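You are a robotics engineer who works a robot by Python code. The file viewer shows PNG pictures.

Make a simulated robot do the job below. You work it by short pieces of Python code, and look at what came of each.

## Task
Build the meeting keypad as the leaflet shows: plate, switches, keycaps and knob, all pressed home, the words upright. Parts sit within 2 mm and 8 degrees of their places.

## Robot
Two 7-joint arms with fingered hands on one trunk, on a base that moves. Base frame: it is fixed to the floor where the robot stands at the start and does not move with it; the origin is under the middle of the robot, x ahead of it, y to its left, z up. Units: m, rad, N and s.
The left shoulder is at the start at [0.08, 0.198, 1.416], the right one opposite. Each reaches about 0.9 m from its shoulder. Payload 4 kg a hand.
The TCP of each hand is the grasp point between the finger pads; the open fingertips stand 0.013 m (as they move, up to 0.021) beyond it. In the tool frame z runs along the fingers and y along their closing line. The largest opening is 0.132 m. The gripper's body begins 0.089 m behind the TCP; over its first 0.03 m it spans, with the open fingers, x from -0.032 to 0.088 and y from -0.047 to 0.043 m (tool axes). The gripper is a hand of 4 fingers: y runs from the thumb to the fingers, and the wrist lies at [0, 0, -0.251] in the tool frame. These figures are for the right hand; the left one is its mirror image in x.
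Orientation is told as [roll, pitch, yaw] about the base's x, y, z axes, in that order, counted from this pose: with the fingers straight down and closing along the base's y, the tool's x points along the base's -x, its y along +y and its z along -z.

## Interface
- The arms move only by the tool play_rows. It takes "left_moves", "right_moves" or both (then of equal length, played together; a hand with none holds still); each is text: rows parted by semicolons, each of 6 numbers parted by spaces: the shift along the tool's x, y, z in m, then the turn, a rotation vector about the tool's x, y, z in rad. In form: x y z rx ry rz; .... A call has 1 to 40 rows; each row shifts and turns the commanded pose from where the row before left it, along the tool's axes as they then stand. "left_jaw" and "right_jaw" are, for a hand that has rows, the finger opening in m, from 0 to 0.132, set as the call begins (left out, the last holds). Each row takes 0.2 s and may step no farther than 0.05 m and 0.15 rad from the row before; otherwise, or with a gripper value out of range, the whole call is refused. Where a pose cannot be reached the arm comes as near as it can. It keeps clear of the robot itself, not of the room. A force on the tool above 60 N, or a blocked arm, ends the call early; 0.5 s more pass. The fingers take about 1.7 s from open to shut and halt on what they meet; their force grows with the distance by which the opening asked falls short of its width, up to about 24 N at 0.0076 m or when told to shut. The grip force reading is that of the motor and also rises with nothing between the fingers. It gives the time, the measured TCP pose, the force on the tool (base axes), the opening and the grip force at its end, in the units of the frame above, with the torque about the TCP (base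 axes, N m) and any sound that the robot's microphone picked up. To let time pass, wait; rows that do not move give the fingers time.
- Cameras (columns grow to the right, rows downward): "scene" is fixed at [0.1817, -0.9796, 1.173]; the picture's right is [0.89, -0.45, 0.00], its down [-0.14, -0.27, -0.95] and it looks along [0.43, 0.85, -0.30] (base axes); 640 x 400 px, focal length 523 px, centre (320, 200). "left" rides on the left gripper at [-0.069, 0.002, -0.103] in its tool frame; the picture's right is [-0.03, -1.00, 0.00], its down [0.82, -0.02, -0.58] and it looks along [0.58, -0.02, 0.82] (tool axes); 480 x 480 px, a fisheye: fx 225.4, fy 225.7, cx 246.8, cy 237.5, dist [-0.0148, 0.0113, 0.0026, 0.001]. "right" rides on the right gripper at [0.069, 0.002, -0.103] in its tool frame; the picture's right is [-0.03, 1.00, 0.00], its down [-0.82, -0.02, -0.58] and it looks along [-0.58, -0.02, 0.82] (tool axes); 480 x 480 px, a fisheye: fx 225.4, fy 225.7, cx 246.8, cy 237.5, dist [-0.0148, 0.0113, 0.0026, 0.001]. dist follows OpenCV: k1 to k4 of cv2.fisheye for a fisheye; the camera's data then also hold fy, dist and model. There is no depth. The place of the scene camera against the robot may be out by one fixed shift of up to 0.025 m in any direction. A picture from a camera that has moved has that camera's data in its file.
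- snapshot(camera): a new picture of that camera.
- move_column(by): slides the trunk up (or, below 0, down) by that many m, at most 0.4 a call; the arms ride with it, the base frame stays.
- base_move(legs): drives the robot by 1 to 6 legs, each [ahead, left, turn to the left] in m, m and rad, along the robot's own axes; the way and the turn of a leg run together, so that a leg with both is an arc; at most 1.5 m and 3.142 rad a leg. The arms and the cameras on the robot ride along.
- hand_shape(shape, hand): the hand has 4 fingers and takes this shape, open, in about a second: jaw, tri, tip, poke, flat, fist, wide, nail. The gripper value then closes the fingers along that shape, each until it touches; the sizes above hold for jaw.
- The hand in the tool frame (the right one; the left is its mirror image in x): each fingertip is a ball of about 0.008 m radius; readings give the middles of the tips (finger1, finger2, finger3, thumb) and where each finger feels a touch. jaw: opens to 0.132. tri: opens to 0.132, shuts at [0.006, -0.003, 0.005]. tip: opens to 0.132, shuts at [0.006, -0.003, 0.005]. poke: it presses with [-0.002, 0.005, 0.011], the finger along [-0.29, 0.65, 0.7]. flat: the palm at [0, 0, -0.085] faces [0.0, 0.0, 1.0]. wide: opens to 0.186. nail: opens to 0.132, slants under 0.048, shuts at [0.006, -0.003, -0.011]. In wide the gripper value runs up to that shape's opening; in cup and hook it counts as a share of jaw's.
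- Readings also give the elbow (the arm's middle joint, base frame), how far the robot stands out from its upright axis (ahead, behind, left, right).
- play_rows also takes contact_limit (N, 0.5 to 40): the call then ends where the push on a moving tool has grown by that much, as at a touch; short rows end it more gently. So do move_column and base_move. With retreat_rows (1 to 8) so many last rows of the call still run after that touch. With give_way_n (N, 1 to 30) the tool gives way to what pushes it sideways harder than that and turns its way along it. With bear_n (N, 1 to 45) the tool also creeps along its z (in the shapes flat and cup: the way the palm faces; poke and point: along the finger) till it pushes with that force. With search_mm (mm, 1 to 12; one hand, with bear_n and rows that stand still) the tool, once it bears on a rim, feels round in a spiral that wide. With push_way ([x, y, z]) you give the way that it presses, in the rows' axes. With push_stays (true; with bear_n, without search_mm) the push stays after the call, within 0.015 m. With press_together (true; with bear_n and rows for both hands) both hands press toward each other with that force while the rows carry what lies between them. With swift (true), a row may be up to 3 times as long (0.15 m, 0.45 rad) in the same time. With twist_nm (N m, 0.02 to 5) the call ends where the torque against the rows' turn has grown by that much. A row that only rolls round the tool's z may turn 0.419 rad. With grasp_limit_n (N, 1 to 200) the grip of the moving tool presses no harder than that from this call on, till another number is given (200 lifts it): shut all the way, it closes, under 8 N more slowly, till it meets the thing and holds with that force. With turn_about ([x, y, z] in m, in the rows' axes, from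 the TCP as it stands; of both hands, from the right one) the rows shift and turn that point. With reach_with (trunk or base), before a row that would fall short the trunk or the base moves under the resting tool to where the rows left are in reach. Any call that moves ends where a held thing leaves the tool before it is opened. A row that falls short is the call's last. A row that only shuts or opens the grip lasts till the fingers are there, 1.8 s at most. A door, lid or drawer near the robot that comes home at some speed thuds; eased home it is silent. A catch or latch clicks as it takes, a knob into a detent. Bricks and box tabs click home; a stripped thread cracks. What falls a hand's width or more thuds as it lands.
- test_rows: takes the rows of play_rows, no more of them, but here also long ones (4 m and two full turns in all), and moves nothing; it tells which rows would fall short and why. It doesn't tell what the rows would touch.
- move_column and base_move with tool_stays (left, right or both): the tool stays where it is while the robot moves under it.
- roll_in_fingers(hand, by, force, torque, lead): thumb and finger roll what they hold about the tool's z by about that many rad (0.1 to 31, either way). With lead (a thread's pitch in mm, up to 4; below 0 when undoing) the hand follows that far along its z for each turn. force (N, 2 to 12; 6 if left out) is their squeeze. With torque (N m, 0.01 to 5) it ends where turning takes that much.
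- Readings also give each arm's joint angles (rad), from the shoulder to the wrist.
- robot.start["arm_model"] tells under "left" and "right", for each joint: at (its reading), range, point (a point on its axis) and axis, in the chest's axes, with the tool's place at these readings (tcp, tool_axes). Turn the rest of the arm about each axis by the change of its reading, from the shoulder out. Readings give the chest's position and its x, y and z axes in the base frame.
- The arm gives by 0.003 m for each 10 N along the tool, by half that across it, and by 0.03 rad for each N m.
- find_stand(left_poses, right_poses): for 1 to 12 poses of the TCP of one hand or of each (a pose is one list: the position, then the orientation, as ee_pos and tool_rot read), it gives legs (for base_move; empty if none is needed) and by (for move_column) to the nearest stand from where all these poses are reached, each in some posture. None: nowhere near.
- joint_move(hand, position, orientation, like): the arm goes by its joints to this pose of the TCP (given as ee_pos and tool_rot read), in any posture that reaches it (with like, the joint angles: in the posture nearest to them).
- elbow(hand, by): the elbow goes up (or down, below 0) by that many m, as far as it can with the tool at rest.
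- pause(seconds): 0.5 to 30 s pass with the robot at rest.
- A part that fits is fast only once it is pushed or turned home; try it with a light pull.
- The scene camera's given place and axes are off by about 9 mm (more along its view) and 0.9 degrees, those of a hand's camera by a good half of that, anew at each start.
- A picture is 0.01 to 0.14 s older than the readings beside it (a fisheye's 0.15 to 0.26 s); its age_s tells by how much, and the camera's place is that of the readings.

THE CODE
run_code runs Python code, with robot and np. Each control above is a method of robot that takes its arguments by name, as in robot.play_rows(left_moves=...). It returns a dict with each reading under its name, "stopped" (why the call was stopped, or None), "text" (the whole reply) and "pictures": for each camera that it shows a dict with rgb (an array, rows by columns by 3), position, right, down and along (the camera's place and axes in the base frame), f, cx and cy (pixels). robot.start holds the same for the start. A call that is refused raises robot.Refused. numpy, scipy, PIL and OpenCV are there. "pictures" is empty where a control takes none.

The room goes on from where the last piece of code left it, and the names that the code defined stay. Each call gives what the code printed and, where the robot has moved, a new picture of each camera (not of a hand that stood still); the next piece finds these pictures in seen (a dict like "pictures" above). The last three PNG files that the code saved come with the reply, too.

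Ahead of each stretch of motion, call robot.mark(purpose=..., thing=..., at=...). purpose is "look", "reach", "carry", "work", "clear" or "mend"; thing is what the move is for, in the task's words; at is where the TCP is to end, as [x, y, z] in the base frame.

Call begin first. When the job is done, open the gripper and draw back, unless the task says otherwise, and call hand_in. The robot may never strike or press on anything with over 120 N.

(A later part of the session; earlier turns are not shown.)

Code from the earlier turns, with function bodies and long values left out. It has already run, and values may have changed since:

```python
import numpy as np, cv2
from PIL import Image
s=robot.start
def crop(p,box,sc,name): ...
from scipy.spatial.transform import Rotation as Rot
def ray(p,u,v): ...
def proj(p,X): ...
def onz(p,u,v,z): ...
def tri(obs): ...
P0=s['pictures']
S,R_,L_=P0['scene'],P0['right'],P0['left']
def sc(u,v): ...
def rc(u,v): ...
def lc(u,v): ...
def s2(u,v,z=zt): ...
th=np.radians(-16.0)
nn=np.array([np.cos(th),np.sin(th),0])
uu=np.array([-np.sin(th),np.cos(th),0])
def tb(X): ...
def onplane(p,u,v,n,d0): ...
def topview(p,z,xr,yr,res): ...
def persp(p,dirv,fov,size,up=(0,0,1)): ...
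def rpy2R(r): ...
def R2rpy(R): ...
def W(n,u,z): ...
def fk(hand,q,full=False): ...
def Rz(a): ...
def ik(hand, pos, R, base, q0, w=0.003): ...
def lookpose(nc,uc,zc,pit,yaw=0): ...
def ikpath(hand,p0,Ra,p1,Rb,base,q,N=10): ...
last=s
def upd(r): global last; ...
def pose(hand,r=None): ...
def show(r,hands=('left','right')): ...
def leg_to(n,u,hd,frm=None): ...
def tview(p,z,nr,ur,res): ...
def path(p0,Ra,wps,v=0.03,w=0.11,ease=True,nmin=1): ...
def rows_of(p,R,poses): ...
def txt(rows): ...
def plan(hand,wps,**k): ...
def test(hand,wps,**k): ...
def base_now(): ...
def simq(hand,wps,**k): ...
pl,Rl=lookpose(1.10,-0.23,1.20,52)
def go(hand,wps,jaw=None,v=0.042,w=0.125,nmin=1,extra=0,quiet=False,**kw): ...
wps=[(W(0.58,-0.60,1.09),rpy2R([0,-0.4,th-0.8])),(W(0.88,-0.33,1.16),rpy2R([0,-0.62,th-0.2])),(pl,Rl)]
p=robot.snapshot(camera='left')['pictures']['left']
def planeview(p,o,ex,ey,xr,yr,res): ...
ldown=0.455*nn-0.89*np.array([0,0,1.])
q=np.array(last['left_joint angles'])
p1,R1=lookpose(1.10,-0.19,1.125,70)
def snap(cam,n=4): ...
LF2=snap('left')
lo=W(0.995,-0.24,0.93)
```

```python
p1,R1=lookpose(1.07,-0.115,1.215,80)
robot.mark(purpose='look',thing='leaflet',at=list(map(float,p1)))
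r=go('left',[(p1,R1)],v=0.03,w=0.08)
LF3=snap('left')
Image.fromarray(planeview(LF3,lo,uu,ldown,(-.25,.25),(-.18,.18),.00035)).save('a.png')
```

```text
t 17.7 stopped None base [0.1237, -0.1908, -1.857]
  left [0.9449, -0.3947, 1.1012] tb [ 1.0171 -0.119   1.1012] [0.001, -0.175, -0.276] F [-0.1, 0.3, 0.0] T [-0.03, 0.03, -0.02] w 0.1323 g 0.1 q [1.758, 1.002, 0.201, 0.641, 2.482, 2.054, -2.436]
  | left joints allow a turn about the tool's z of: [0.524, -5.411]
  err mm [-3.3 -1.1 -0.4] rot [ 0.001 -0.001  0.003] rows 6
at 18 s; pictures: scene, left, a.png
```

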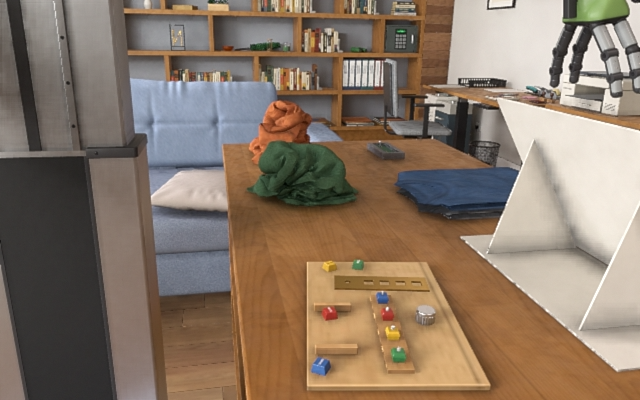

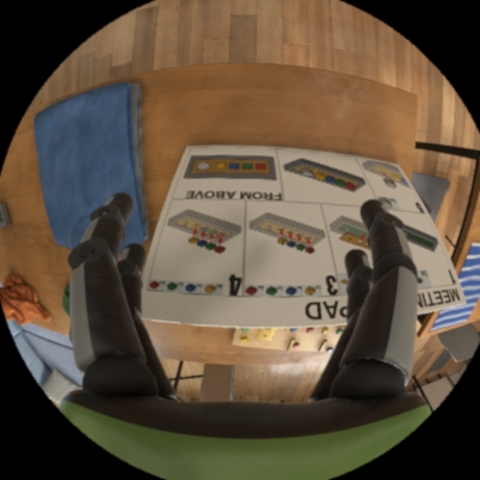

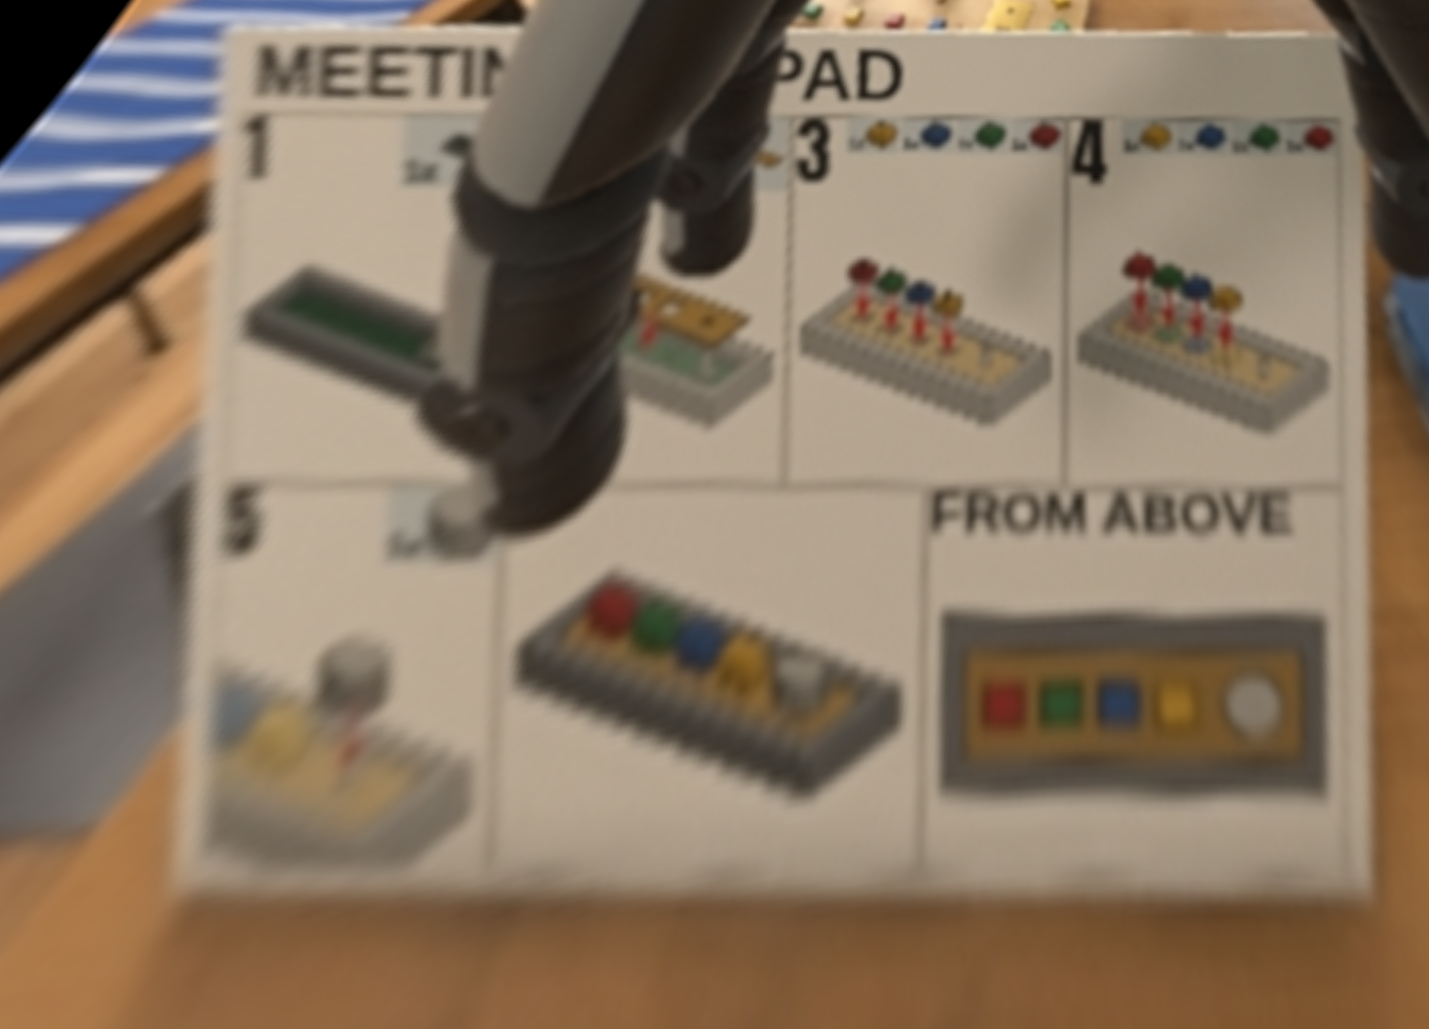

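```python
lg=leg_to(0.168,0.79,th-np.pi/2); print(lg)
robot.mark(purpose='reach',thing='keypad case',at=list(map(float,W(0.98,0.74,0.82))))
r=upd(robot.base_move(legs=[lg])); show(r); print(tb([*r['robot x, y, heading'][:2],0]))
C1=snap('left')
Image.fromarray(tview(C1,0.825,(.85,1.12),(.6,.9),.0003)).save('a.png')
```

```text
[-0.939296445536106, -0.006764242059124702, 0.006950992886010754]
t 27.5 stopped stopped in leg 1: the robot was blocked (the scanner: something stands in the base's way); the commanded pose is now the measured one base [0.3267, 0.5199, -1.856]
  left [1.1475, 0.3065, 1.0996] tb [1.0186 0.6109 1.0996] [0.004, -0.176, -0.287] F [-0.3, 1.0, 0.3] T [-0.04, -0.02, 0.02] w 0.1323 g 0.0 q [1.758, 1.005, 0.199, 0.637, 2.48, 2.053, -2.436]
  right [-0.0842, 0.3185, 0.9794] tb [-0.1687  0.283   0.9794] [0.001, 0.001, -1.863] F [0.1, -0.1, -0.3] T [0.01, 0.04, 0.03] w 0.1321 g 0.0 q [0.55, -0.648, 0.92, 1.738, 1.998, 2.695, -0.122]
  | stops so far: 1
  | stopped in leg 1: the robot was blocked (the scanner: something stands in the base's way); the commanded pose is now the measured one
[0.1707 0.5898 0.    ]
at 28 s; pictures: scene, right, left, a.png
```

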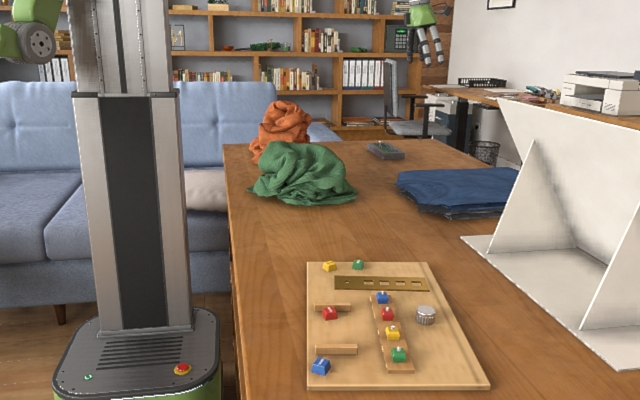

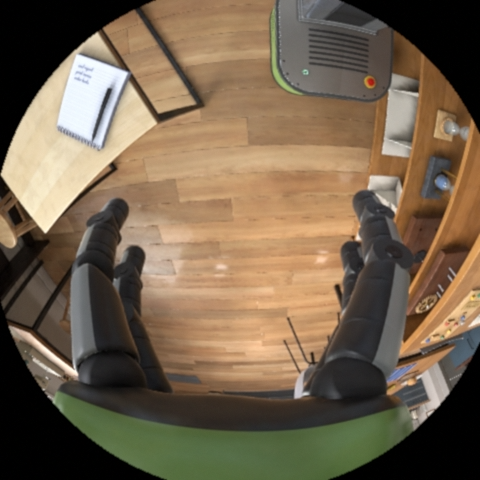

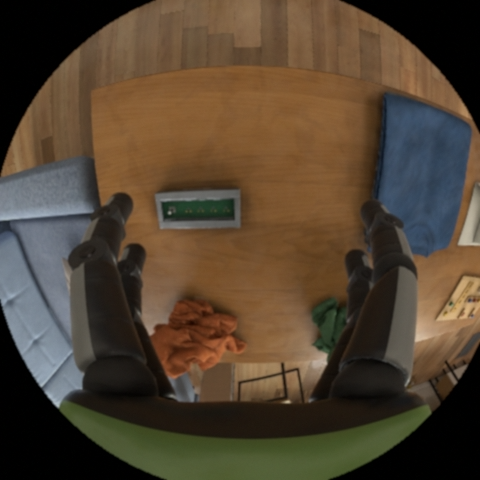

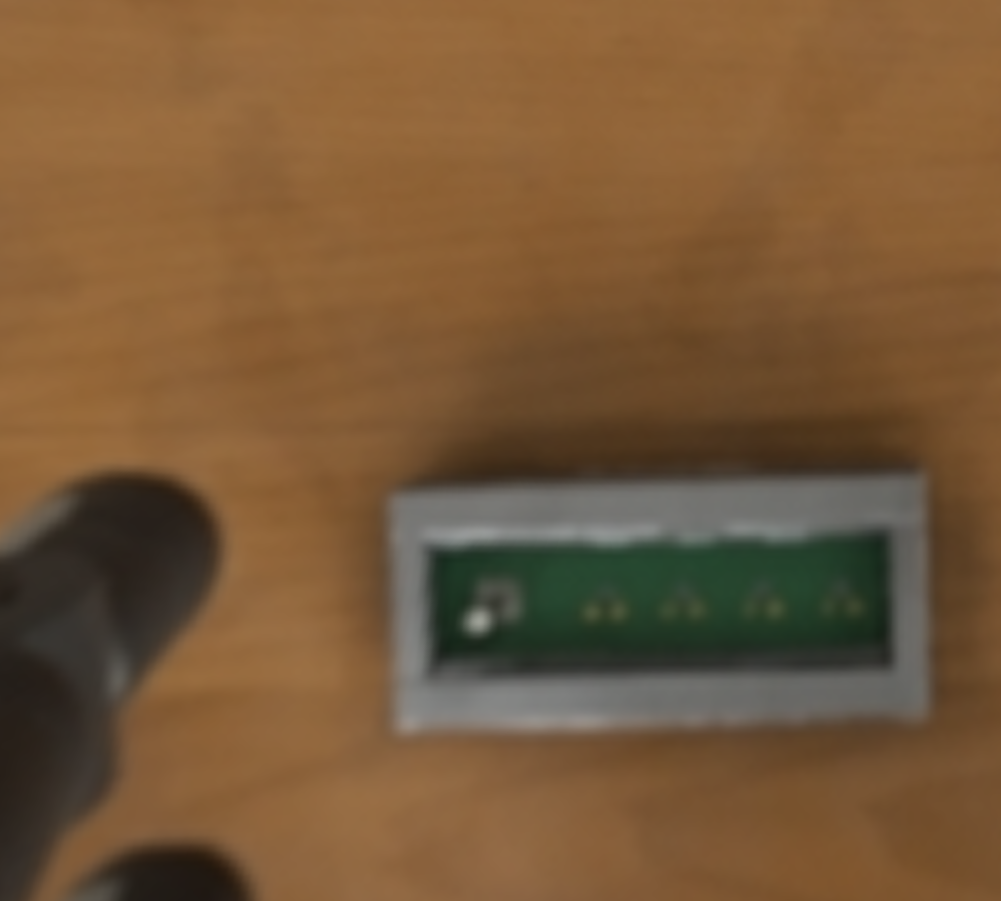

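```python
def tv2(u,v,nr,ur,res): return nr[1]-v*res, ur[1]-u*res
cs=[tv2(*x,(.85,1.12),(.6,.9),.0003) for x in [(390,492),(926,472),(931,718),(396,735)]]
print(np.array(cs))
# corner heights by triangulation with the scene camera
for (n_,u_),(a,b) in zip([cs[3],cs[2],cs[1]],[(205,215),(392,335),(655,330)]):
    px=proj(C1,W(n_,u_,0.825)); X,e=tri([(C1,*px),(S,350+a/12-.5,125+b/12-.5)]); print(tb(X),e)
print('orange',tb(tri([(C1,185,345),(S,285,103)])[0]))
q=np.array(last['left_joint angles']); p0,Ra=pose('left')
for cz in (1.30,1.27,1.24):
  for uc in (0.70,0.685):
    b=base_now(); b[3]=cz
    qq,e,pts=ikpath('left',p0+[0,0,cz-1.416],Ra,W(0.939,uc,0.812),rpy2R([0,0,th+np.pi/2]),b,q); print(cz,uc,qq.round(2),round(e,4),[tb(x).round(2).tolist() for x in pts[2:6]])
```

```text
[[0.9724 0.783 ]
 [0.9784 0.6222]
 [0.9046 0.6207]
 [0.8995 0.7812]]
[0.9153 0.7704 0.8368] [array([ 2. , -5.2]), array([-2.7, -1.6])]
[0.9199 0.6164 0.8346] [array([ 2.3, -5.7]), array([-3.4, -1.5])]
[0.9903 0.6178 0.831 ] [array([ 2.5, -5.9]), array([-3.5, -0.9])]
orange [0.6648 0.7398 0.9492]
1.3 0.7 [ 1.87  1.04 -0.12  0.51  2.56  1.72 -0.81] 0.0128 [[0.51, 0.55, 1.21], [0.66, 0.6, 1.14], [0.75, 0.62, 1.09], [0.94, 0.68, 1.06]]
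1.3 0.685 [ 1.87  0.98 -0.09  0.58  2.57  1.78 -0.84] 0.0038 [[0.51, 0.55, 1.21], [0.65, 0.59, 1.13], [0.74, 0.62, 1.08], [0.94, 0.68, 1.06]]
1.27 0.7 [ 1.87  0.95 -0.03  0.65  2.48  1.91 -0.91] 0.0128 [[0.5, 0.55, 1.17], [0.65, 0.59, 1.1], [0.75, 0.62, 1.06], [0.94, 0.68, 1.06]]
1.27 0.685 [ 1.87  0.91 -0.01  0.69  2.49  1.95 -0.93] 0.0038 [[0.5, 0.55, 1.17], [0.65, 0.59, 1.09], [0.74, 0.62, 1.06], [0.94, 0.68, 1.06]]
1.24 0.7 [ 1.87  0.91  0.04  0.72  2.4   2.06 -0.99] 0.0127 [[0.5, 0.55, 1.14], [0.65, 0.59, 1.07], [0.75, 0.62, 1.04], [0.94, 0.68, 1.06]]
1.24 0.685 [ 1.87  0.88  0.06  0.76  2.41  2.09 -1.  ] 0.0038 [[0.5, 0.55, 1.13], [0.65, 0.59, 1.06], [0.74, 0.62, 1.04], [0.94, 0.68, 1.06]]
at 28 s; pictures: none, as the robot has not moved
```

```python
ca=np.arctan2(0.0055,0.1607)  # case's turn in the table frame
Rg=Rot.from_rotvec(nn*0.09).as_matrix()@rpy2R([0,0,th+np.pi/2+ca])
print('tool z',tb(Rg[:,2]))
robot.mark(purpose='reach',thing='keypad case',at=list(map(float,W(0.939,0.697,0.825))))
r=upd(robot.move_column(by=-0.12)); show(r,['left'])
r=go('left',[(W(0.939,0.690,0.885),Rg)],jaw=0.11)
C2=snap('left')
crop(C2,(90,40,400,400),3,'a.png')
```

```text
tool z [ 0.      0.0899 -0.996 ]
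t 29.5 stopped None base [0.3267, 0.5198, -1.856]
  left [1.1496, 0.3072, 0.9812] tb [1.0204 0.6122 0.9812] [0.004, -0.176, -0.287] F [0.5, 0.7, 1.1] T [-0.03, -0.01, 0.0] w 0.1323 g 0.0 q [1.758, 1.018, 0.173, 0.649, 2.48, 2.051, -2.436]
  | stops so far: 1
t 33.0 stopped None base [0.3267, 0.5198, -1.856]
  left [1.0911, 0.4052, 0.8837] tb [0.9371 0.6903 0.8837] [-0.001, -0.09, 1.328] F [-0.4, -0.8, -0.7] T [-0.04, 0.03, 0.02] w 0.1094 g 0.2 q [1.861, 0.857, 0.087, 0.792, 2.327, 2.119, -0.983]
  | left joints allow a turn about the tool's z of: [2.094, -4.014]
  | stops so far: 1
  err mm [-1.7  0.8 -1.3] rot [0.001 0.002 0.002] rows 15
at 33 s; pictures: scene, right, left, a.png
```

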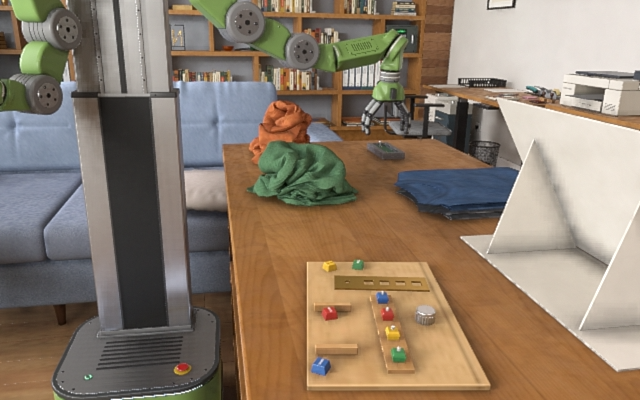

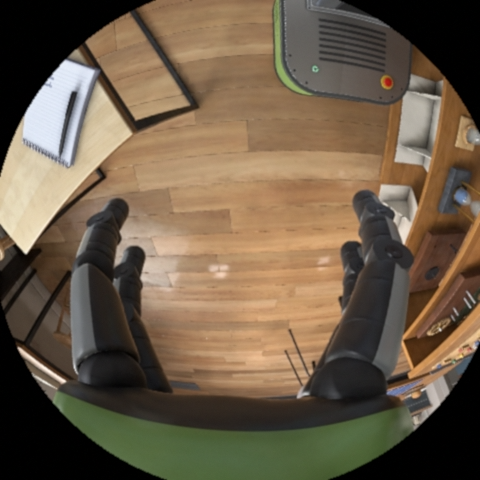

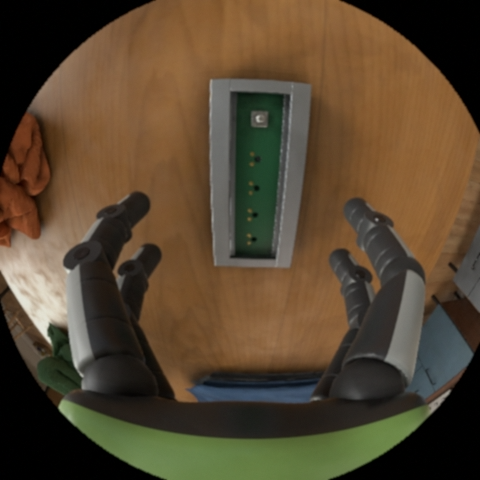

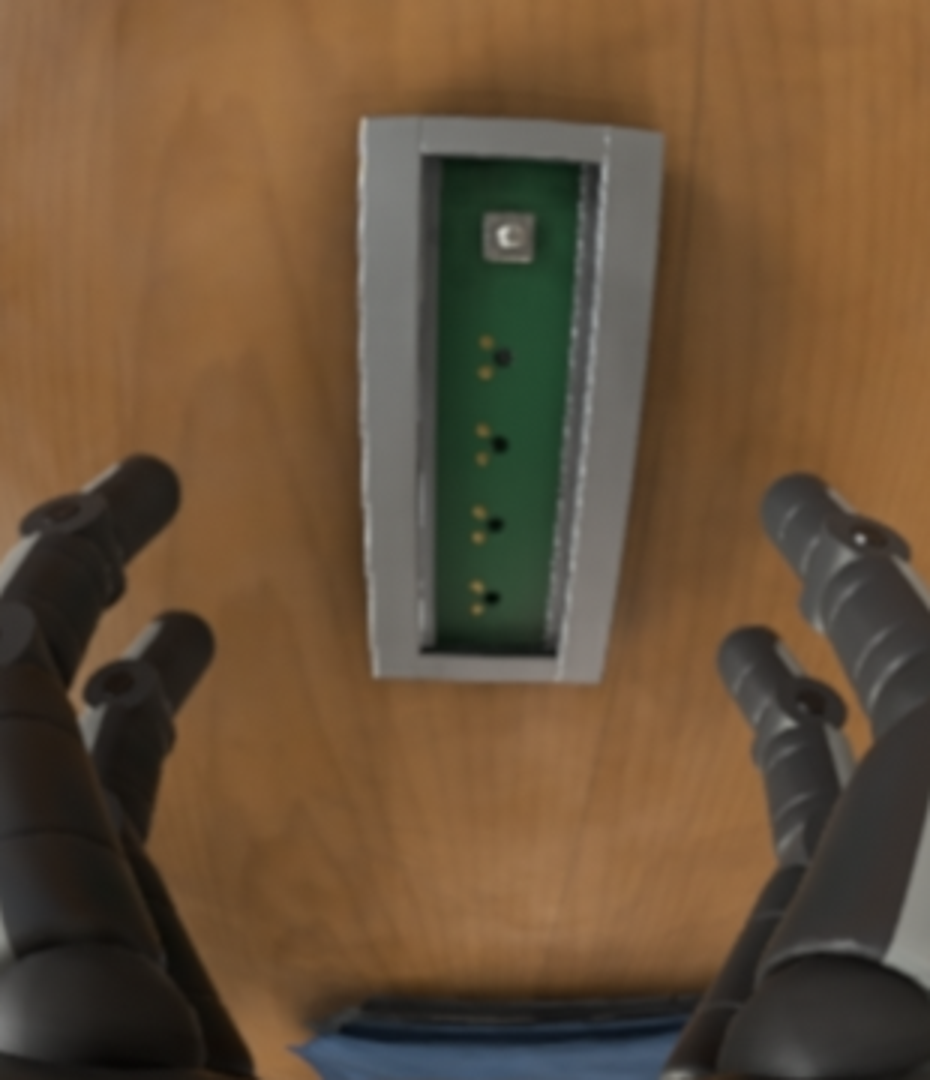

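```python
def c2(u,v): return (C2,90+u/3-.5,40+v/3-.5)
c2p=[(663,132),(601,683),(374,678),(362,117)]
for (n_,u_),cp in zip(cs,c2p):
    X,e=tri([(C1,*proj(C1,W(n_,u_,0.825))),c2(*cp)]); print(tb(X),e)
def overlay(p,box,sc,polys,name=None,img=None):
    im=np.array(Image.fromarray(p['rgb'] if img is None else img).crop(box).resize(((box[2]-box[0])*sc,(box[3]-box[1])*sc),Image.BICUBIC))
    for pl in polys:
        col=(255,0,255)
        if isinstance(pl,tuple): pl,col=pl
        uv=(proj(p,np.array(pl))+.5-np.array(box[:2]))*sc-.5
        if len(uv)==1: cv2.circle(im,tuple((uv[0]*16).astype(int).tolist()),32,col,-1,cv2.LINE_AA,4)
        else: cv2.polylines(im,[(uv*16).astype(np.int32)],False,col,1,cv2.LINE_AA,4)
    if name: Image.fromarray(im).save(name)
    return im
def ball(p,c,r=0.008):
    d=c-p['position']; D=np.linalg.norm(d); d=d/D; a=np.cross(d,[0.3,0.2,1]); a/=np.linalg.norm(a); b=np.cross(d,a); t=np.linspace(0,2*np.pi,40)
    return c+r*D/np.sqrt(D*D-r*r)*(np.cos(t)[:,None]*a+np.sin(t)[:,None]*b)
def tips(hand,r=None):
    r=r or last; p,R=pose(hand,r); return np.array(r[hand+'_fingertips'])@R.T+p
print(last['left_fingertips'])
overlay(C2,(90,170,400,300),4,[ball(C2,c) for c in tips('left')],'a.png')
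overlay(R_,(80,170,420,300),4,[ball(R_,c) for c in tips('right',s)],'b.png')
overlay(L_,(80,170,420,300),4,[ball(L_,c) for c in tips('left',s)],'c.png');
```

```text
[0.9747 0.7804 0.833 ] [array([-0.5, -0.2]), array([-0.7,  1. ])]
[0.9804 0.6231 0.8272] [array([-0.5, -0.8]), array([-1.5,  0.9])]
[0.9086 0.6214 0.8281] [array([-0.4, -1.3]), array([-2.5,  1.2])]
[0.9068 0.7765 0.839 ] [array([-0.7, -0.6]), array([-1.9,  1.8])]
[[-0.018, 0.0633, 0.0058], [0.0186, 0.0618, 0.0053], [0.0181, -0.0623, 0.0046], [-0.0178, -0.0624, 0.0053]]
at 33 s; pictures: a.png, b.png, c.png
```

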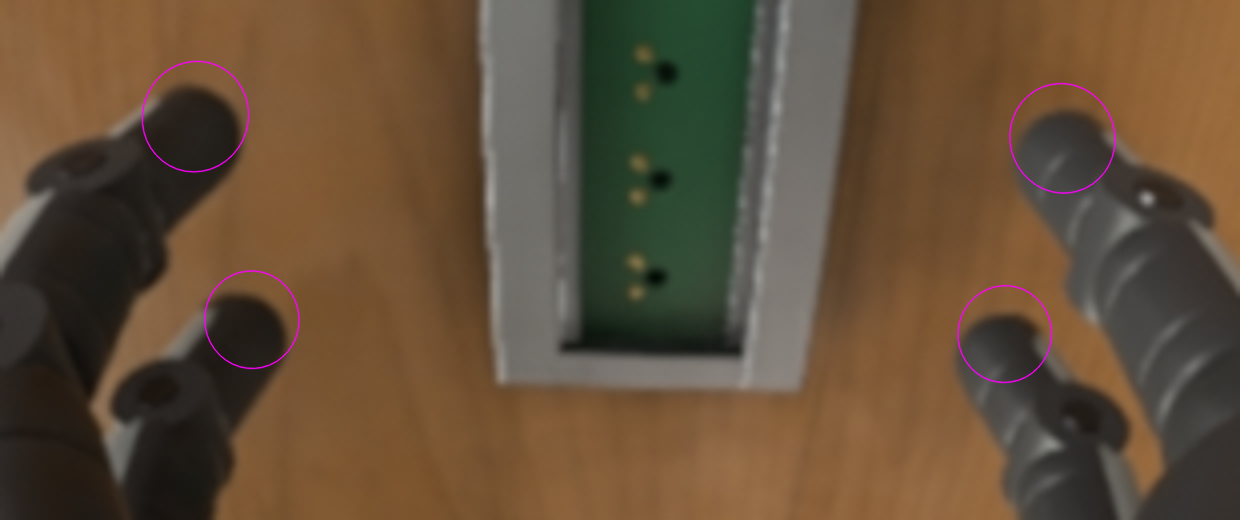

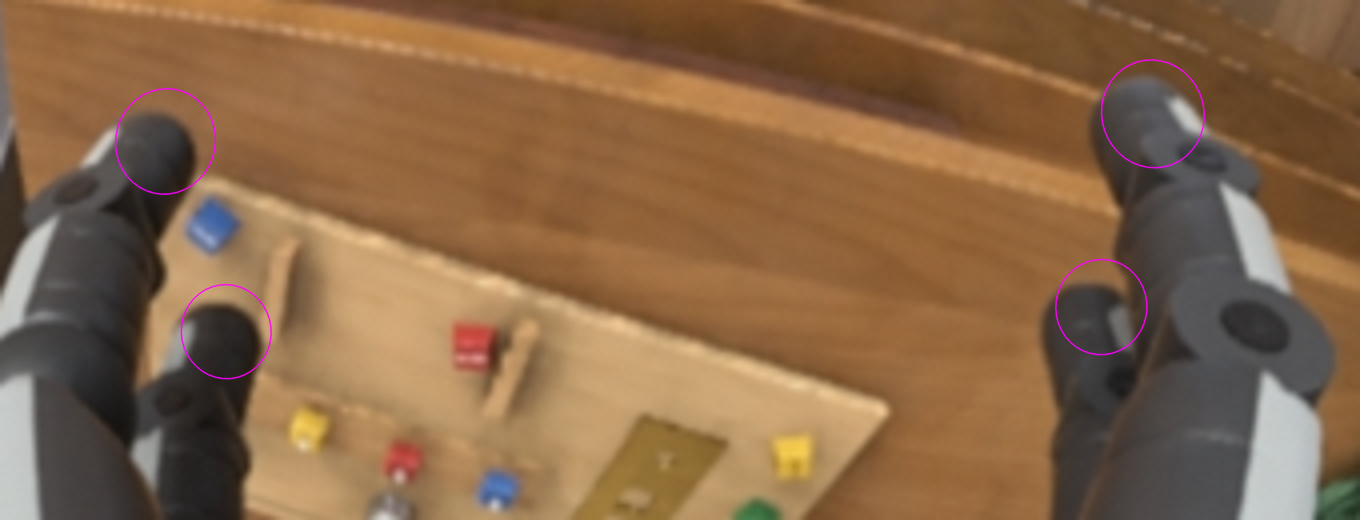

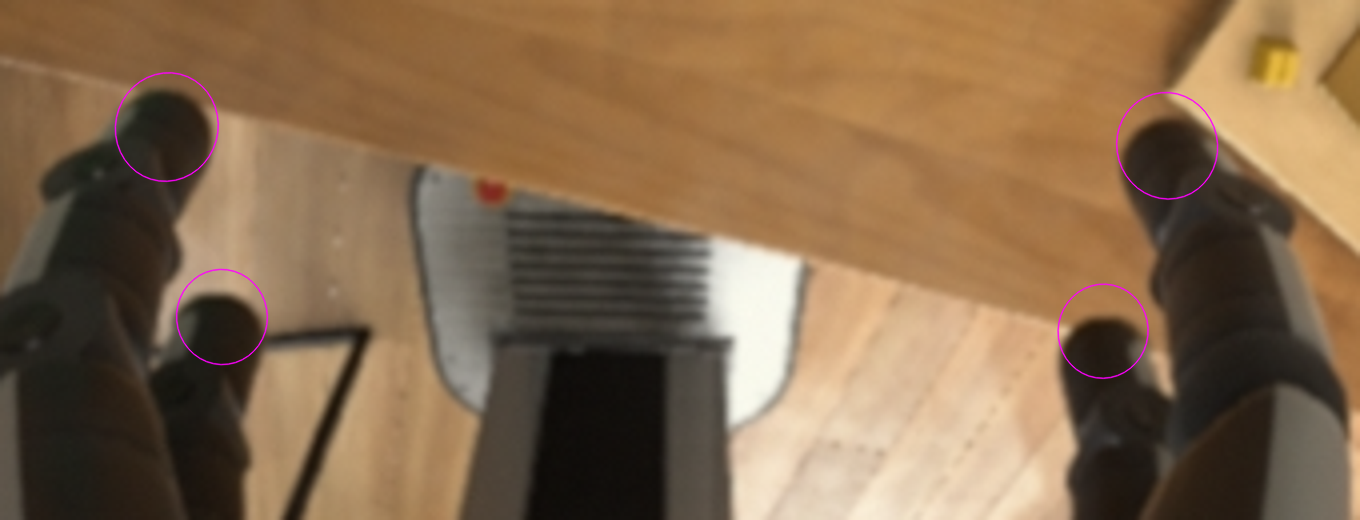

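```python
pts=np.array([tb(onz(*c2(*cp),0.828)) for cp in c2p]); print(pts,pts.mean(0))
e=(pts[0]-pts[1]+pts[3]-pts[2]); ca=np.arctan2(-e[0],e[1]); print(ca)
cc=pts.mean(0)
Rg=Rot.from_rotvec(nn*0.09).as_matrix()@rpy2R([0,0,th+np.pi/2+ca])
pg=W(cc[0],0.696,0.822)
r=go('left',[(pg+[0,0,0.02],Rg)],jaw=0.10,v=0.02)
r=go('left',[(pg,Rg)],v=0.008,contact_limit=5)
C3=snap('left'); crop(C3,(90,40,400,400),3,'a.png')
```

```text
[[0.9765 0.7823 0.828 ]
 [0.9815 0.6248 0.828 ]
 [0.911  0.6229 0.828 ]
 [0.9062 0.7798 0.828 ]] [0.9438 0.7024 0.828 ]
0.031025741113875235
t 34.3 stopped None base [0.3267, 0.5198, -1.856]
  left [1.0985, 0.4052, 0.8493] tb [0.9443 0.6923 0.8493] [-0.002, -0.093, 1.323] F [0.3, 1.1, -1.0] T [-0.01, 0.01, 0.01] w 0.0943 g 0.1 q [1.862, 0.953, -0.031, 0.667, 2.442, 1.901, -0.859]
  | left hand out of reach, approached as far as the arm can: row 4 (row 4: joint 1 at its end (1 is at the shoulder); short by 0.006 m and 0.0 rad)
  | left joints allow a turn about the tool's z of: [2.094, -3.84]
  | stops so far: 1
  err mm [-0.6 -3.7  7.3] rot [0.003 0.    0.   ] rows 4
t 36.2 stopped None base [0.3267, 0.5199, -1.856]
  left [1.0993, 0.4063, 0.8207] tb [0.9447 0.6936 0.8207] [-0.001, -0.097, 1.319] F [0.1, 0.1, -0.5] T [-0.02, 0.0, 0.0] w 0.099 g 0.0 q [1.861, 1.03, -0.115, 0.55, 2.517, 1.73, -0.771]
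  | left joints allow a turn about the tool's z of: [0.0, 0.0]
  | stops so far: 1
  err mm [ 0.2 -2.6 -1.3] rot [ 0.007 -0.    -0.004] rows 5
at 36 s; pictures: scene, left, a.png
```

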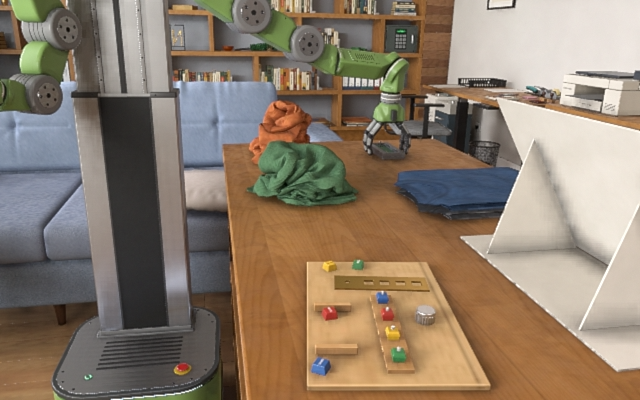

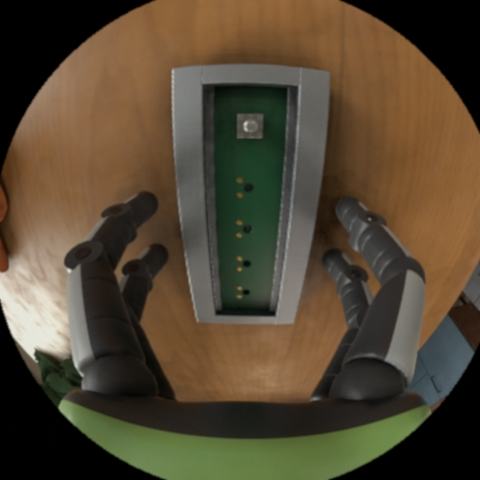

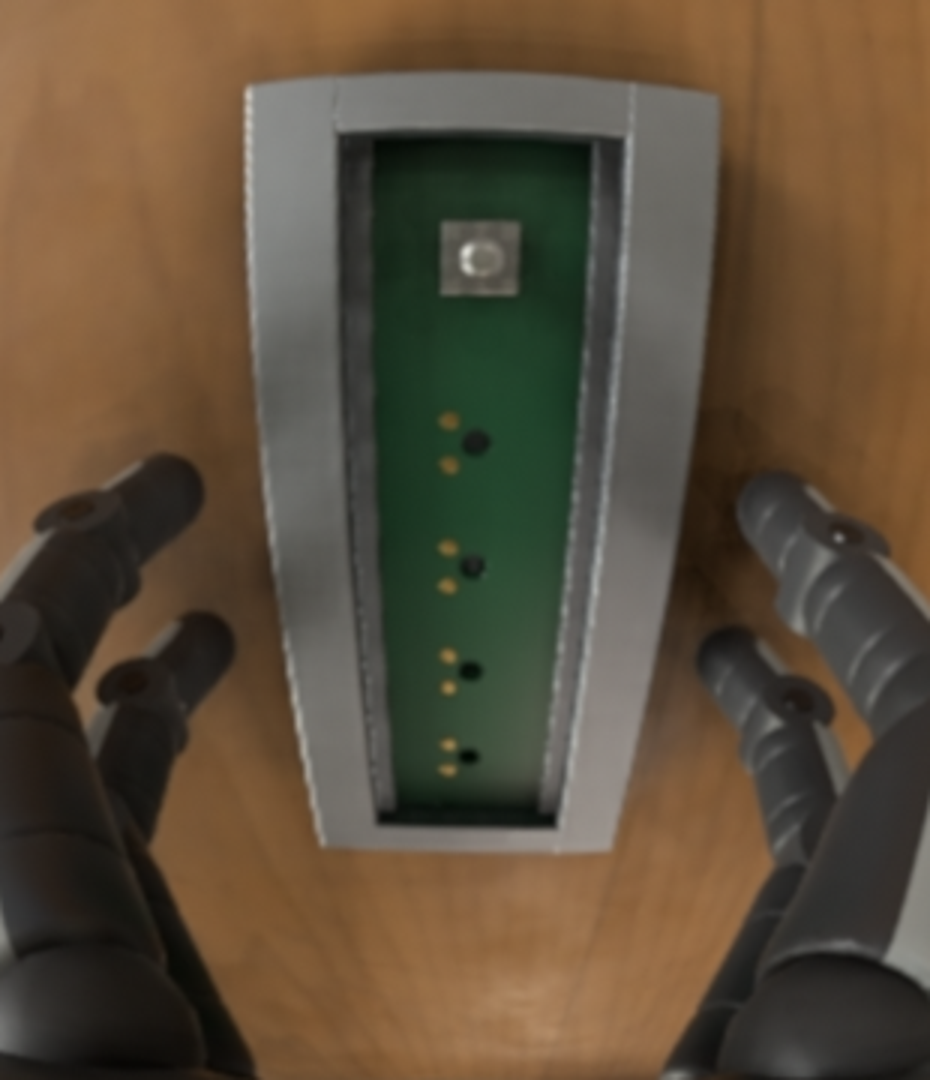

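```python
def c3(u,v): return (C3,90+u/3-.5,40+v/3-.5)
c3p=[(719,96),(613,852),(323,847),(246,87)]
for a,b in zip(c2p,c3p):
    X,e=tri([c2(*a),c3(*b)]); print(tb(X),e)
for a,b in zip([(502,357),(499,444),(495,524),(491,597)],[(476,442),(473,566),(470,670),(468,756)]):
    X,e=tri([c2(*a),c3(*b)]); print('pcb',tb(X),e)
print([tb(x) for x in tips('left')])
```

```text
[0.9788 0.7828 0.8218] [array([0.8, 1. ]), array([-1.3, -1.6])]
[0.9811 0.6274 0.8313] [array([ 0.7, -0. ]), array([-0.9,  0.1])]
[0.9119 0.6231 0.8288] [array([0.9, 0.4]), array([-1.2, -0.4])]
[0.9043 0.7809 0.8178] [array([-0.4,  0.8]), array([ 0.5, -1.2])]
pcb [0.9435 0.7206 0.8248] [array([1.1, 0.4]), array([-1.7, -0.6])]
pcb [0.9444 0.6974 0.824 ] [array([0.8, 0.2]), array([-1.2, -0.3])]
pcb [0.945  0.6742 0.8234] [array([0.7, 0.2]), array([-1. , -0.2])]
pcb [0.9457 0.651  0.8233] [array([0.7, 0.1]), array([-1. , -0.2])]
[array([0.8872, 0.7106, 0.8171]), array([0.8887, 0.6743, 0.8147]), array([1.003 , 0.6776, 0.8141]), array([1.0025, 0.7137, 0.8178])]
at 36 s; pictures: none, as the robot has not moved
```

```python
r=upd(robot.play_rows(left_moves='0 0 0 0 0 0',left_jaw=0.055)); show(r,['left'])
pgrip,Rgrip=pose('left')
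robot.mark(purpose='carry',thing='keypad case',at=list(map(float,W(0.62,0.04,0.821))))
r=go('left',[(pgrip+W(-0.003,-0.005,0.025),Rgrip)],v=0.008,contact_limit=15)
print(r['text'])
```

```text
t 37.8 stopped None base [0.3267, 0.5198, -1.856]
  left [1.0988, 0.4064, 0.8202] tb [0.9442 0.6935 0.8202] [0.0, -0.097, 1.319] F [-1.7, 0.2, -0.3] T [-0.03, 0.02, 0.05] w 0.066 g 23.9 q [1.861, 1.028, -0.115, 0.552, 2.517, 1.731, -0.771]
  | left_mean force: [-0.54, 0.25, -0.05]
  | left_touch: [[-0.018, 0.035, 0.0051], [0.018, 0.0351, 0.0059], [0.0182, -0.0366, 0.005], [-0.0184, -0.0367, 0.0052]]
  | right_mean force: [-0.16, -0.31, -0.21]
  | left joints allow a turn about the tool's z of: [0.0, 0.0]
  | stops so far: 1
t 40.0 stopped None base [0.3267, 0.5199, -1.856]
  left [1.0949, 0.4052, 0.8462] tb [0.9408 0.6913 0.8462] [0.0, -0.095, 1.319] F [0.0, -0.1, -6.5] T [-0.07, 0.0, -0.02] w 0.0661 g 24.1 q [1.859, 0.911, -0.005, 0.703, 2.426, 1.927, -0.876]
  | left_touch: [[-0.0181, 0.0358, 0.0049], [0.0183, 0.0347, 0.0045], [0.0188, -0.0369, 0.005], [-0.0181, -0.0371, 0.0054]]
  | left joints allow a turn about the tool's z of: [2.094, -3.84]
  | stops so far: 1
  err mm [0.4 2.8 1. ] rot [-0.002  0.    -0.   ] rows 5
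time: 40.0
left_ee_pos: [1.0949, 0.4052, 0.8462]
left_tool_rot: [0.0, -0.095, 1.319]
left_force: [0.0, -0.1, -6.5]
left_wrist_torque: [-0.07, 0.0, -0.02]
left_width: 0.0661
left_finger_force: 24.1
left_shape: jaw
left_fingertips: [[-0.0185, 0.0397, 0.0054], [0.0175, 0.0388, 0.0043], [0.0186, -0.0418, 0.0052], [-0.0182, -0.042, 0.005]]
left_touch: [[-0.0181, 0.0358, 0.0049], [0.0183, 0.0347, 0.0045], [0.0188, -0.0369, 0.005], [-0.0181, -0.0371, 0.0054]]
left_joint angles: [1.859, 0.911, -0.005, 0.703, 2.426, 1.927, -0.876]
left_elbow: [0.7793, 0.3842, 1.1208]
right_ee_pos: [-0.0846, 0.3179, 0.8592]
right_tool_rot: [0.001, 0.001, -1.863]
right_force: [-0.1, 0.3, -0.3]
right_wrist_torque: [0.01, -0.02, -0.04]
right_width: 0.1321
right_finger_force: 0.1
right_shape: jaw
right_fingertips: [[0.0182, 0.0739, 0.0054], [-0.0178, 0.0741, 0.0057], [-0.0178, -0.074, 0.0039], [0.018, -0.0739, 0.005]]
right_joint angles: [0.55, -0.641, 0.908, 1.742, 2.0, 2.693, -0.12]
right_elbow: [0.1291, 0.5105, 1.0135]
left joints allow a turn about the tool's z of: [2.094, -3.84]
trunk travel left (down, up): [-0.709, 0.131]
robot x, y, heading: [0.3267, 0.5199, -1.856]
stands out: [0.362, 0.275, 0.84, 0.419]
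chest position: [0.3291, 0.516, 1.3002]
chest axes: [[-0.2878, -0.9577, 0.0003], [0.9577, -0.2878, -0.0026], [0.0025, -0.0004, 1.0]]
stops so far: 1
at 40 s; pictures: scene, left
```

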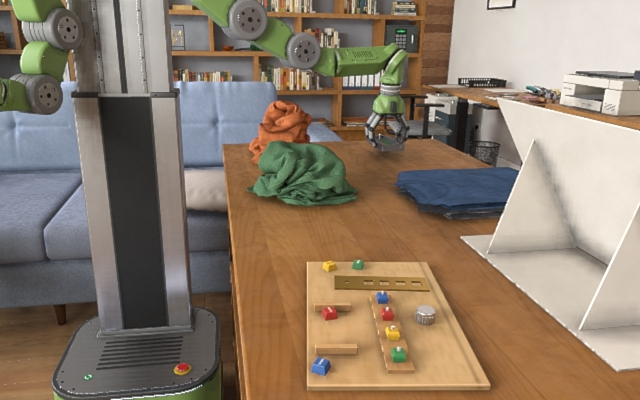

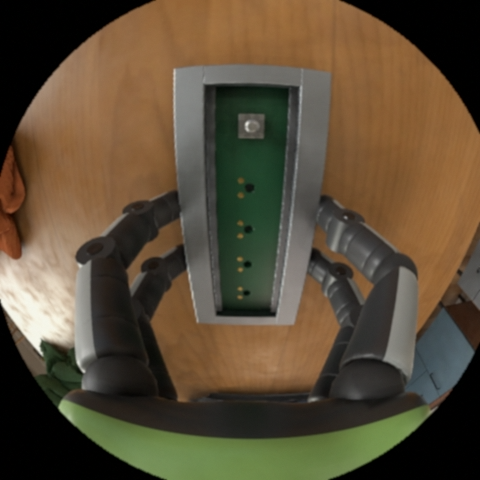

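```python
r=upd(robot.move_column(by=0.06)); show(r,['left'])
def yawed(a): return Rz(a)@Rgrip
wps=[(W(0.90,0.57,0.99),yawed(-0.15)),(W(0.70,0.25,1.015),yawed(-0.72)),(W(0.45,0.12,1.00),yawed(-1.2)),(W(0.22,0.10,0.97),yawed(-np.pi/2-ca))]
test('left',wps,v=0.036,w=0.1); simq('left',wps,v=0.036,w=0.1)
```

```text
t 41.3 stopped None base [0.3267, 0.5199, -1.856]
  left [1.0937, 0.4059, 0.9054] tb [0.9395 0.6916 0.9054] [0.002, -0.095, 1.318] F [0.0, 0.6, -6.5] T [-0.11, 0.01, 0.02] w 0.0661 g 23.8 q [1.861, 0.906, 0.003, 0.702, 2.423, 1.932, -0.88]
  | left_touch: [[-0.0183, 0.0356, 0.0053], [0.0173, 0.0352, 0.0061], [0.0181, -0.0371, 0.0052], [-0.0183, -0.0378, 0.0054]]
  | stops so far: 1
31 every row is in reach
left fingertips at the last pose, as now bent (base frame): [[0.27, 0.066, 0.964], [0.235, 0.075, 0.96], [0.212, -0.003, 0.96], [0.247, -0.013, 0.964]]
[0.93  0.654 0.94 ] [ 1.79  0.71  0.2   0.89  2.26  2.22 -1.04] 0.0001 elb [0.63 0.57 1.16] wr [0.93 0.63 1.19]
[0.911 0.598 0.98 ] [ 1.7   0.52  0.47  0.96  2.05  2.5  -1.23] 0.0001 elb [0.61 0.54 1.15] wr [0.91 0.57 1.23]
[0.885 0.534 0.995] [ 1.58  0.33  0.71  0.98  1.91  2.67 -1.36] 0.0 elb [0.59 0.51 1.14] wr [0.88 0.51 1.25]
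[0.856 0.469 1.003] [ 1.44  0.17  0.9   0.99  1.82  2.77 -1.42] 0.0 elb [0.56 0.48 1.14] wr [0.85 0.45 1.25]
[0.824 0.406 1.008] [ 1.3   0.05  1.04  0.98  1.76  2.84 -1.44] 0.0 elb [0.54 0.46 1.14] wr [0.81 0.38 1.26]
[0.787 0.345 1.012] [ 1.14 -0.05  1.16  0.96  1.73  2.86 -1.41] 0.0 elb [0.52 0.44 1.15] wr [0.78 0.32 1.26]
[0.743 0.288 1.014] [ 0.98 -0.14  1.26  0.94  1.73  2.86 -1.36] 0.0 elb [0.49 0.43 1.15] wr [0.73 0.27 1.26]
[0.689 0.242 1.015] [ 0.82 -0.23  1.35  0.94  1.73  2.86 -1.31] 0.0 elb [0.47 0.42 1.15] wr [0.67 0.22 1.27]
[0.629 0.203 1.013] [ 0.64 -0.31  1.4   0.96  1.73  2.86 -1.26] 0.0 elb [0.44 0.42 1.15] wr [0.61 0.19 1.26]
[0.567 0.168 1.009] [ 0.46 -0.34  1.41  0.98  1.73  2.86 -1.19] 0.0 elb [0.42 0.41 1.15] wr [0.55 0.15 1.26]
[0.502 0.138 1.004] [ 0.28 -0.33  1.38  0.99  1.74  2.86 -1.13] 0.0 elb [0.4  0.4  1.15] wr [0.48 0.13 1.25]
[0.434 0.116 0.999] [ 0.1  -0.29  1.33  0.99  1.74  2.86 -1.07] 0.0 elb [0.38 0.39 1.14] wr [0.41 0.11 1.25]
[0.365 0.103 0.991] [-0.07 -0.23  1.25  1.01  1.75  2.85 -1.01] 0.0 elb [0.36 0.39 1.14] wr [0.34 0.1  1.24]
[0.294 0.098 0.981] [-0.24 -0.14  1.14  1.02  1.77  2.83 -0.94] 0.0 elb [0.34 0.38 1.13] wr [0.27 0.09 1.23]
[0.232 0.099 0.972] [-0.38 -0.05  1.03  1.03  1.81  2.79 -0.87] 0.0 elb [0.32 0.37 1.13] wr [0.21 0.1  1.22]
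[0.22 0.1  0.97] [-0.4  -0.03  1.    1.03  1.82  2.78 -0.86] 0.0 elb [0.31 0.37 1.13] wr [0.2  0.1  1.22]
at 41 s; pictures: scene, right, left
```

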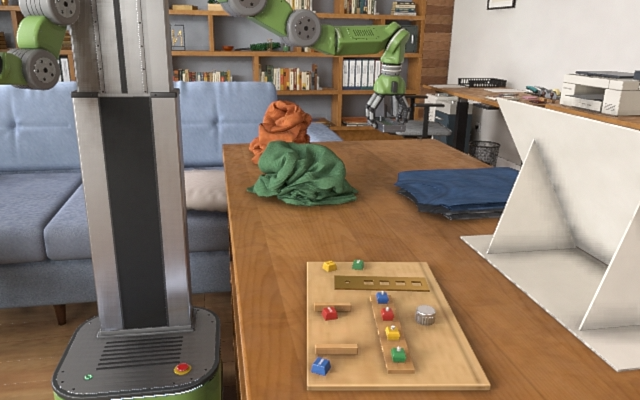

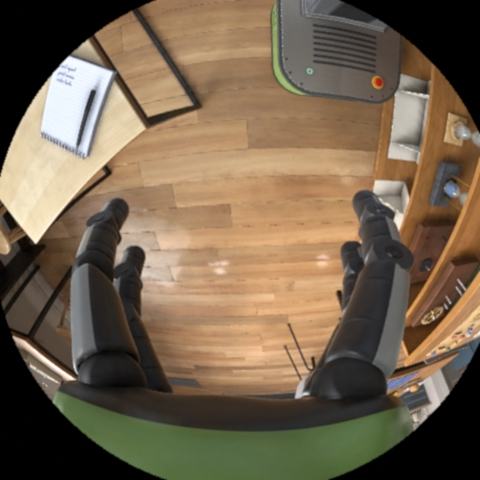

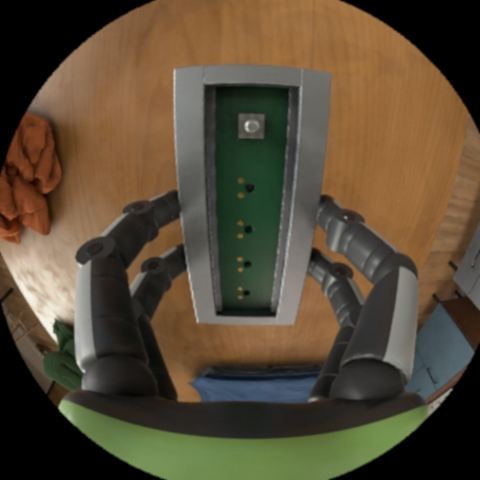

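```python
wps=[(W(0.90,0.57,0.975),yawed(-0.15)),(W(0.73,0.24,0.99),yawed(-0.72)),(W(0.46,0.10,0.975),yawed(-1.2)),(W(0.21,0.10,0.94),yawed(-np.pi/2-ca))]
r=go('left',wps,v=0.036,w=0.1)
if r['stopped'] is None and r['left_width']>0.06:
    x,y,h=last['robot x, y, heading']
    l1=leg_to(0.13,0.25,th-np.pi/2); m=W(0.13,0.25,0)
    l2=leg_to(0.13,-0.01,th,frm=[m[0],m[1],th-np.pi/2]); print(l1,l2)
    r=upd(robot.base_move(legs=[l1,l2])); show(r); print(tb([*r['robot x, y, heading'][:2],0]))
```

```text
t 49.0 stopped None base [0.3267, 0.5198, -1.856]
  left [0.2306, 0.0314, 0.9369] tb [0.213  0.0937 0.9369] [0.003, -0.098, -0.282] F [-0.6, -1.1, -5.7] T [0.01, 0.05, 0.01] w 0.0656 g 24.1 q [-0.4, 0.073, 0.681, 1.237, 1.845, 2.752, -0.827]
  | left_touch: [[-0.0182, 0.035, 0.0051], [0.0183, 0.0341, 0.0046], [0.018, -0.038, 0.0052], [-0.0178, -0.0374, 0.0052]]
  | left joints allow a turn about the tool's z of: [2.618, -3.84]
  | stops so far: 1
  err mm [ 1.2 -6.8 -3.1] rot [ 0.003 -0.002  0.001] rows 32
[0.3398348558673414, -0.0397569587492097, 0.005950992886010864] [0.20420352248333656, -0.20420352248333665, 1.5707963267948966]
t 55.5 stopped None base [0.1194, -0.0526, -0.265]
  left [0.6108, -0.1356, 0.9378] tb [0.6245 0.038  0.9378] [0.002, -0.104, 1.318] F [1.0, 0.0, -6.5] T [-0.05, 0.02, -0.01] w 0.0653 g 24.4 q [-0.405, 0.075, 0.681, 1.237, 1.841, 2.751, -0.824]
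  right [0.3344, -0.4598, 0.9187] tb [ 0.4482 -0.3498  0.9187] [0.002, 0.001, -0.266] F [0.3, 0.4, -0.6] T [-0.03, 0.02, -0.05] w 0.1321 g 0.1 q [0.548, -0.63, 0.881, 1.765, 1.988, 2.707, -0.133]
  | left_touch: [[-0.0181, 0.034, 0.0045], [0.0182, 0.0335, 0.0046], [0.0181, -0.0381, 0.0049], [-0.0186, -0.0382, 0.0047]]
  | stops so far: 1
  | cut short: leg 2
[ 0.1293 -0.0177  0.    ]
at 56 s; pictures: scene, right, left
```

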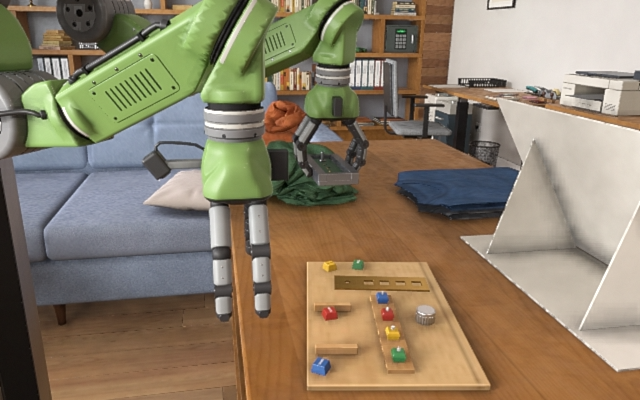

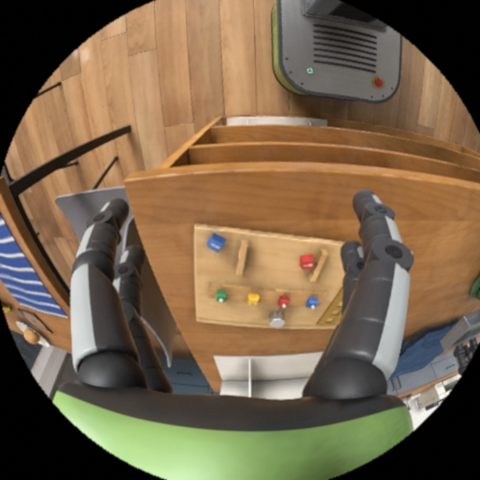

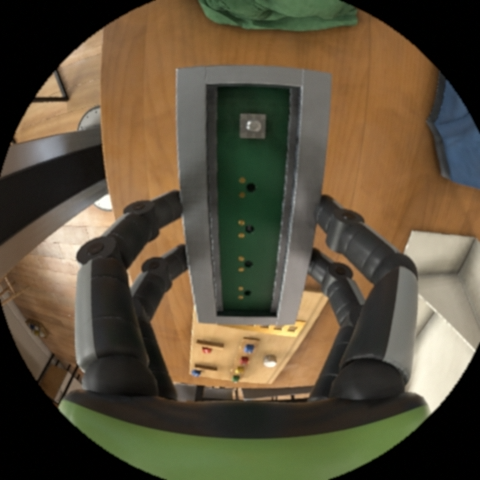

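```python
RP1=snap('right')
robot.mark(purpose='carry',thing='keypad case',at=list(map(float,W(0.62,0.025,0.82))))
r=go('left',[(W(0.62,0.025,0.832),Rgrip)],v=0.025)
r=go('left',[(W(0.62,0.025,0.812),Rgrip)],v=0.003,contact_limit=6)
```

```text
t 57.1 stopped None base [0.1194, -0.0525, -0.265]
  left [0.6034, -0.147, 0.8336] tb [0.6205 0.025  0.8336] [0.0, -0.095, 1.316] F [-0.4, 0.1, -6.0] T [-0.07, 0.04, 0.01] w 0.0653 g 23.7 q [-0.428, 0.183, 0.304, 1.262, 2.25, 2.239, -0.38]
  | left_touch: [[-0.0183, 0.0336, 0.0051], [0.0183, 0.0341, 0.0052], [0.0177, -0.0377, 0.0051], [-0.0175, -0.0375, 0.0051]]
  | left joints allow a turn about the tool's z of: [2.793, -3.316]
  | stops so far: 1
  err mm [ 0.5 -0.1  1.6] rot [-0.002  0.001 -0.003] rows 6
t 59.0 stopped stopped in row 7 (left hand): the force on the tool changed by as much as was asked; the commanded pose now lies on the row's line, as far along as the tool got base [0.1194, -0.0525, -0.265]
  left [0.6015, -0.149, 0.8213] tb [0.6193 0.0226 0.8213] [-0.002, -0.099, 1.318] F [-0.7, -0.5, -4.7] T [0.07, -0.01, 0.03] w 0.0653 g 24.0 q [-0.433, 0.195, 0.276, 1.246, 2.281, 2.187, -0.339]
  | left_touch: [[-0.0185, 0.0335, 0.0057], [0.018, 0.0338, 0.0051], [0.0179, -0.038, 0.0049], [-0.0173, -0.0373, 0.0045]]
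  | left joints allow a turn about the tool's z of: [2.793, -3.316]
  | stops so far: 1
  | stopped in row 7 (left hand): the force on the tool changed by as much as was asked; the commanded pose now lies on the row's line, as far along as the tool got
  err mm [-1.4 -2.1  9.3] rot [ 0.001 -0.002 -0.001] rows 9
at 59 s; pictures: scene, left
```

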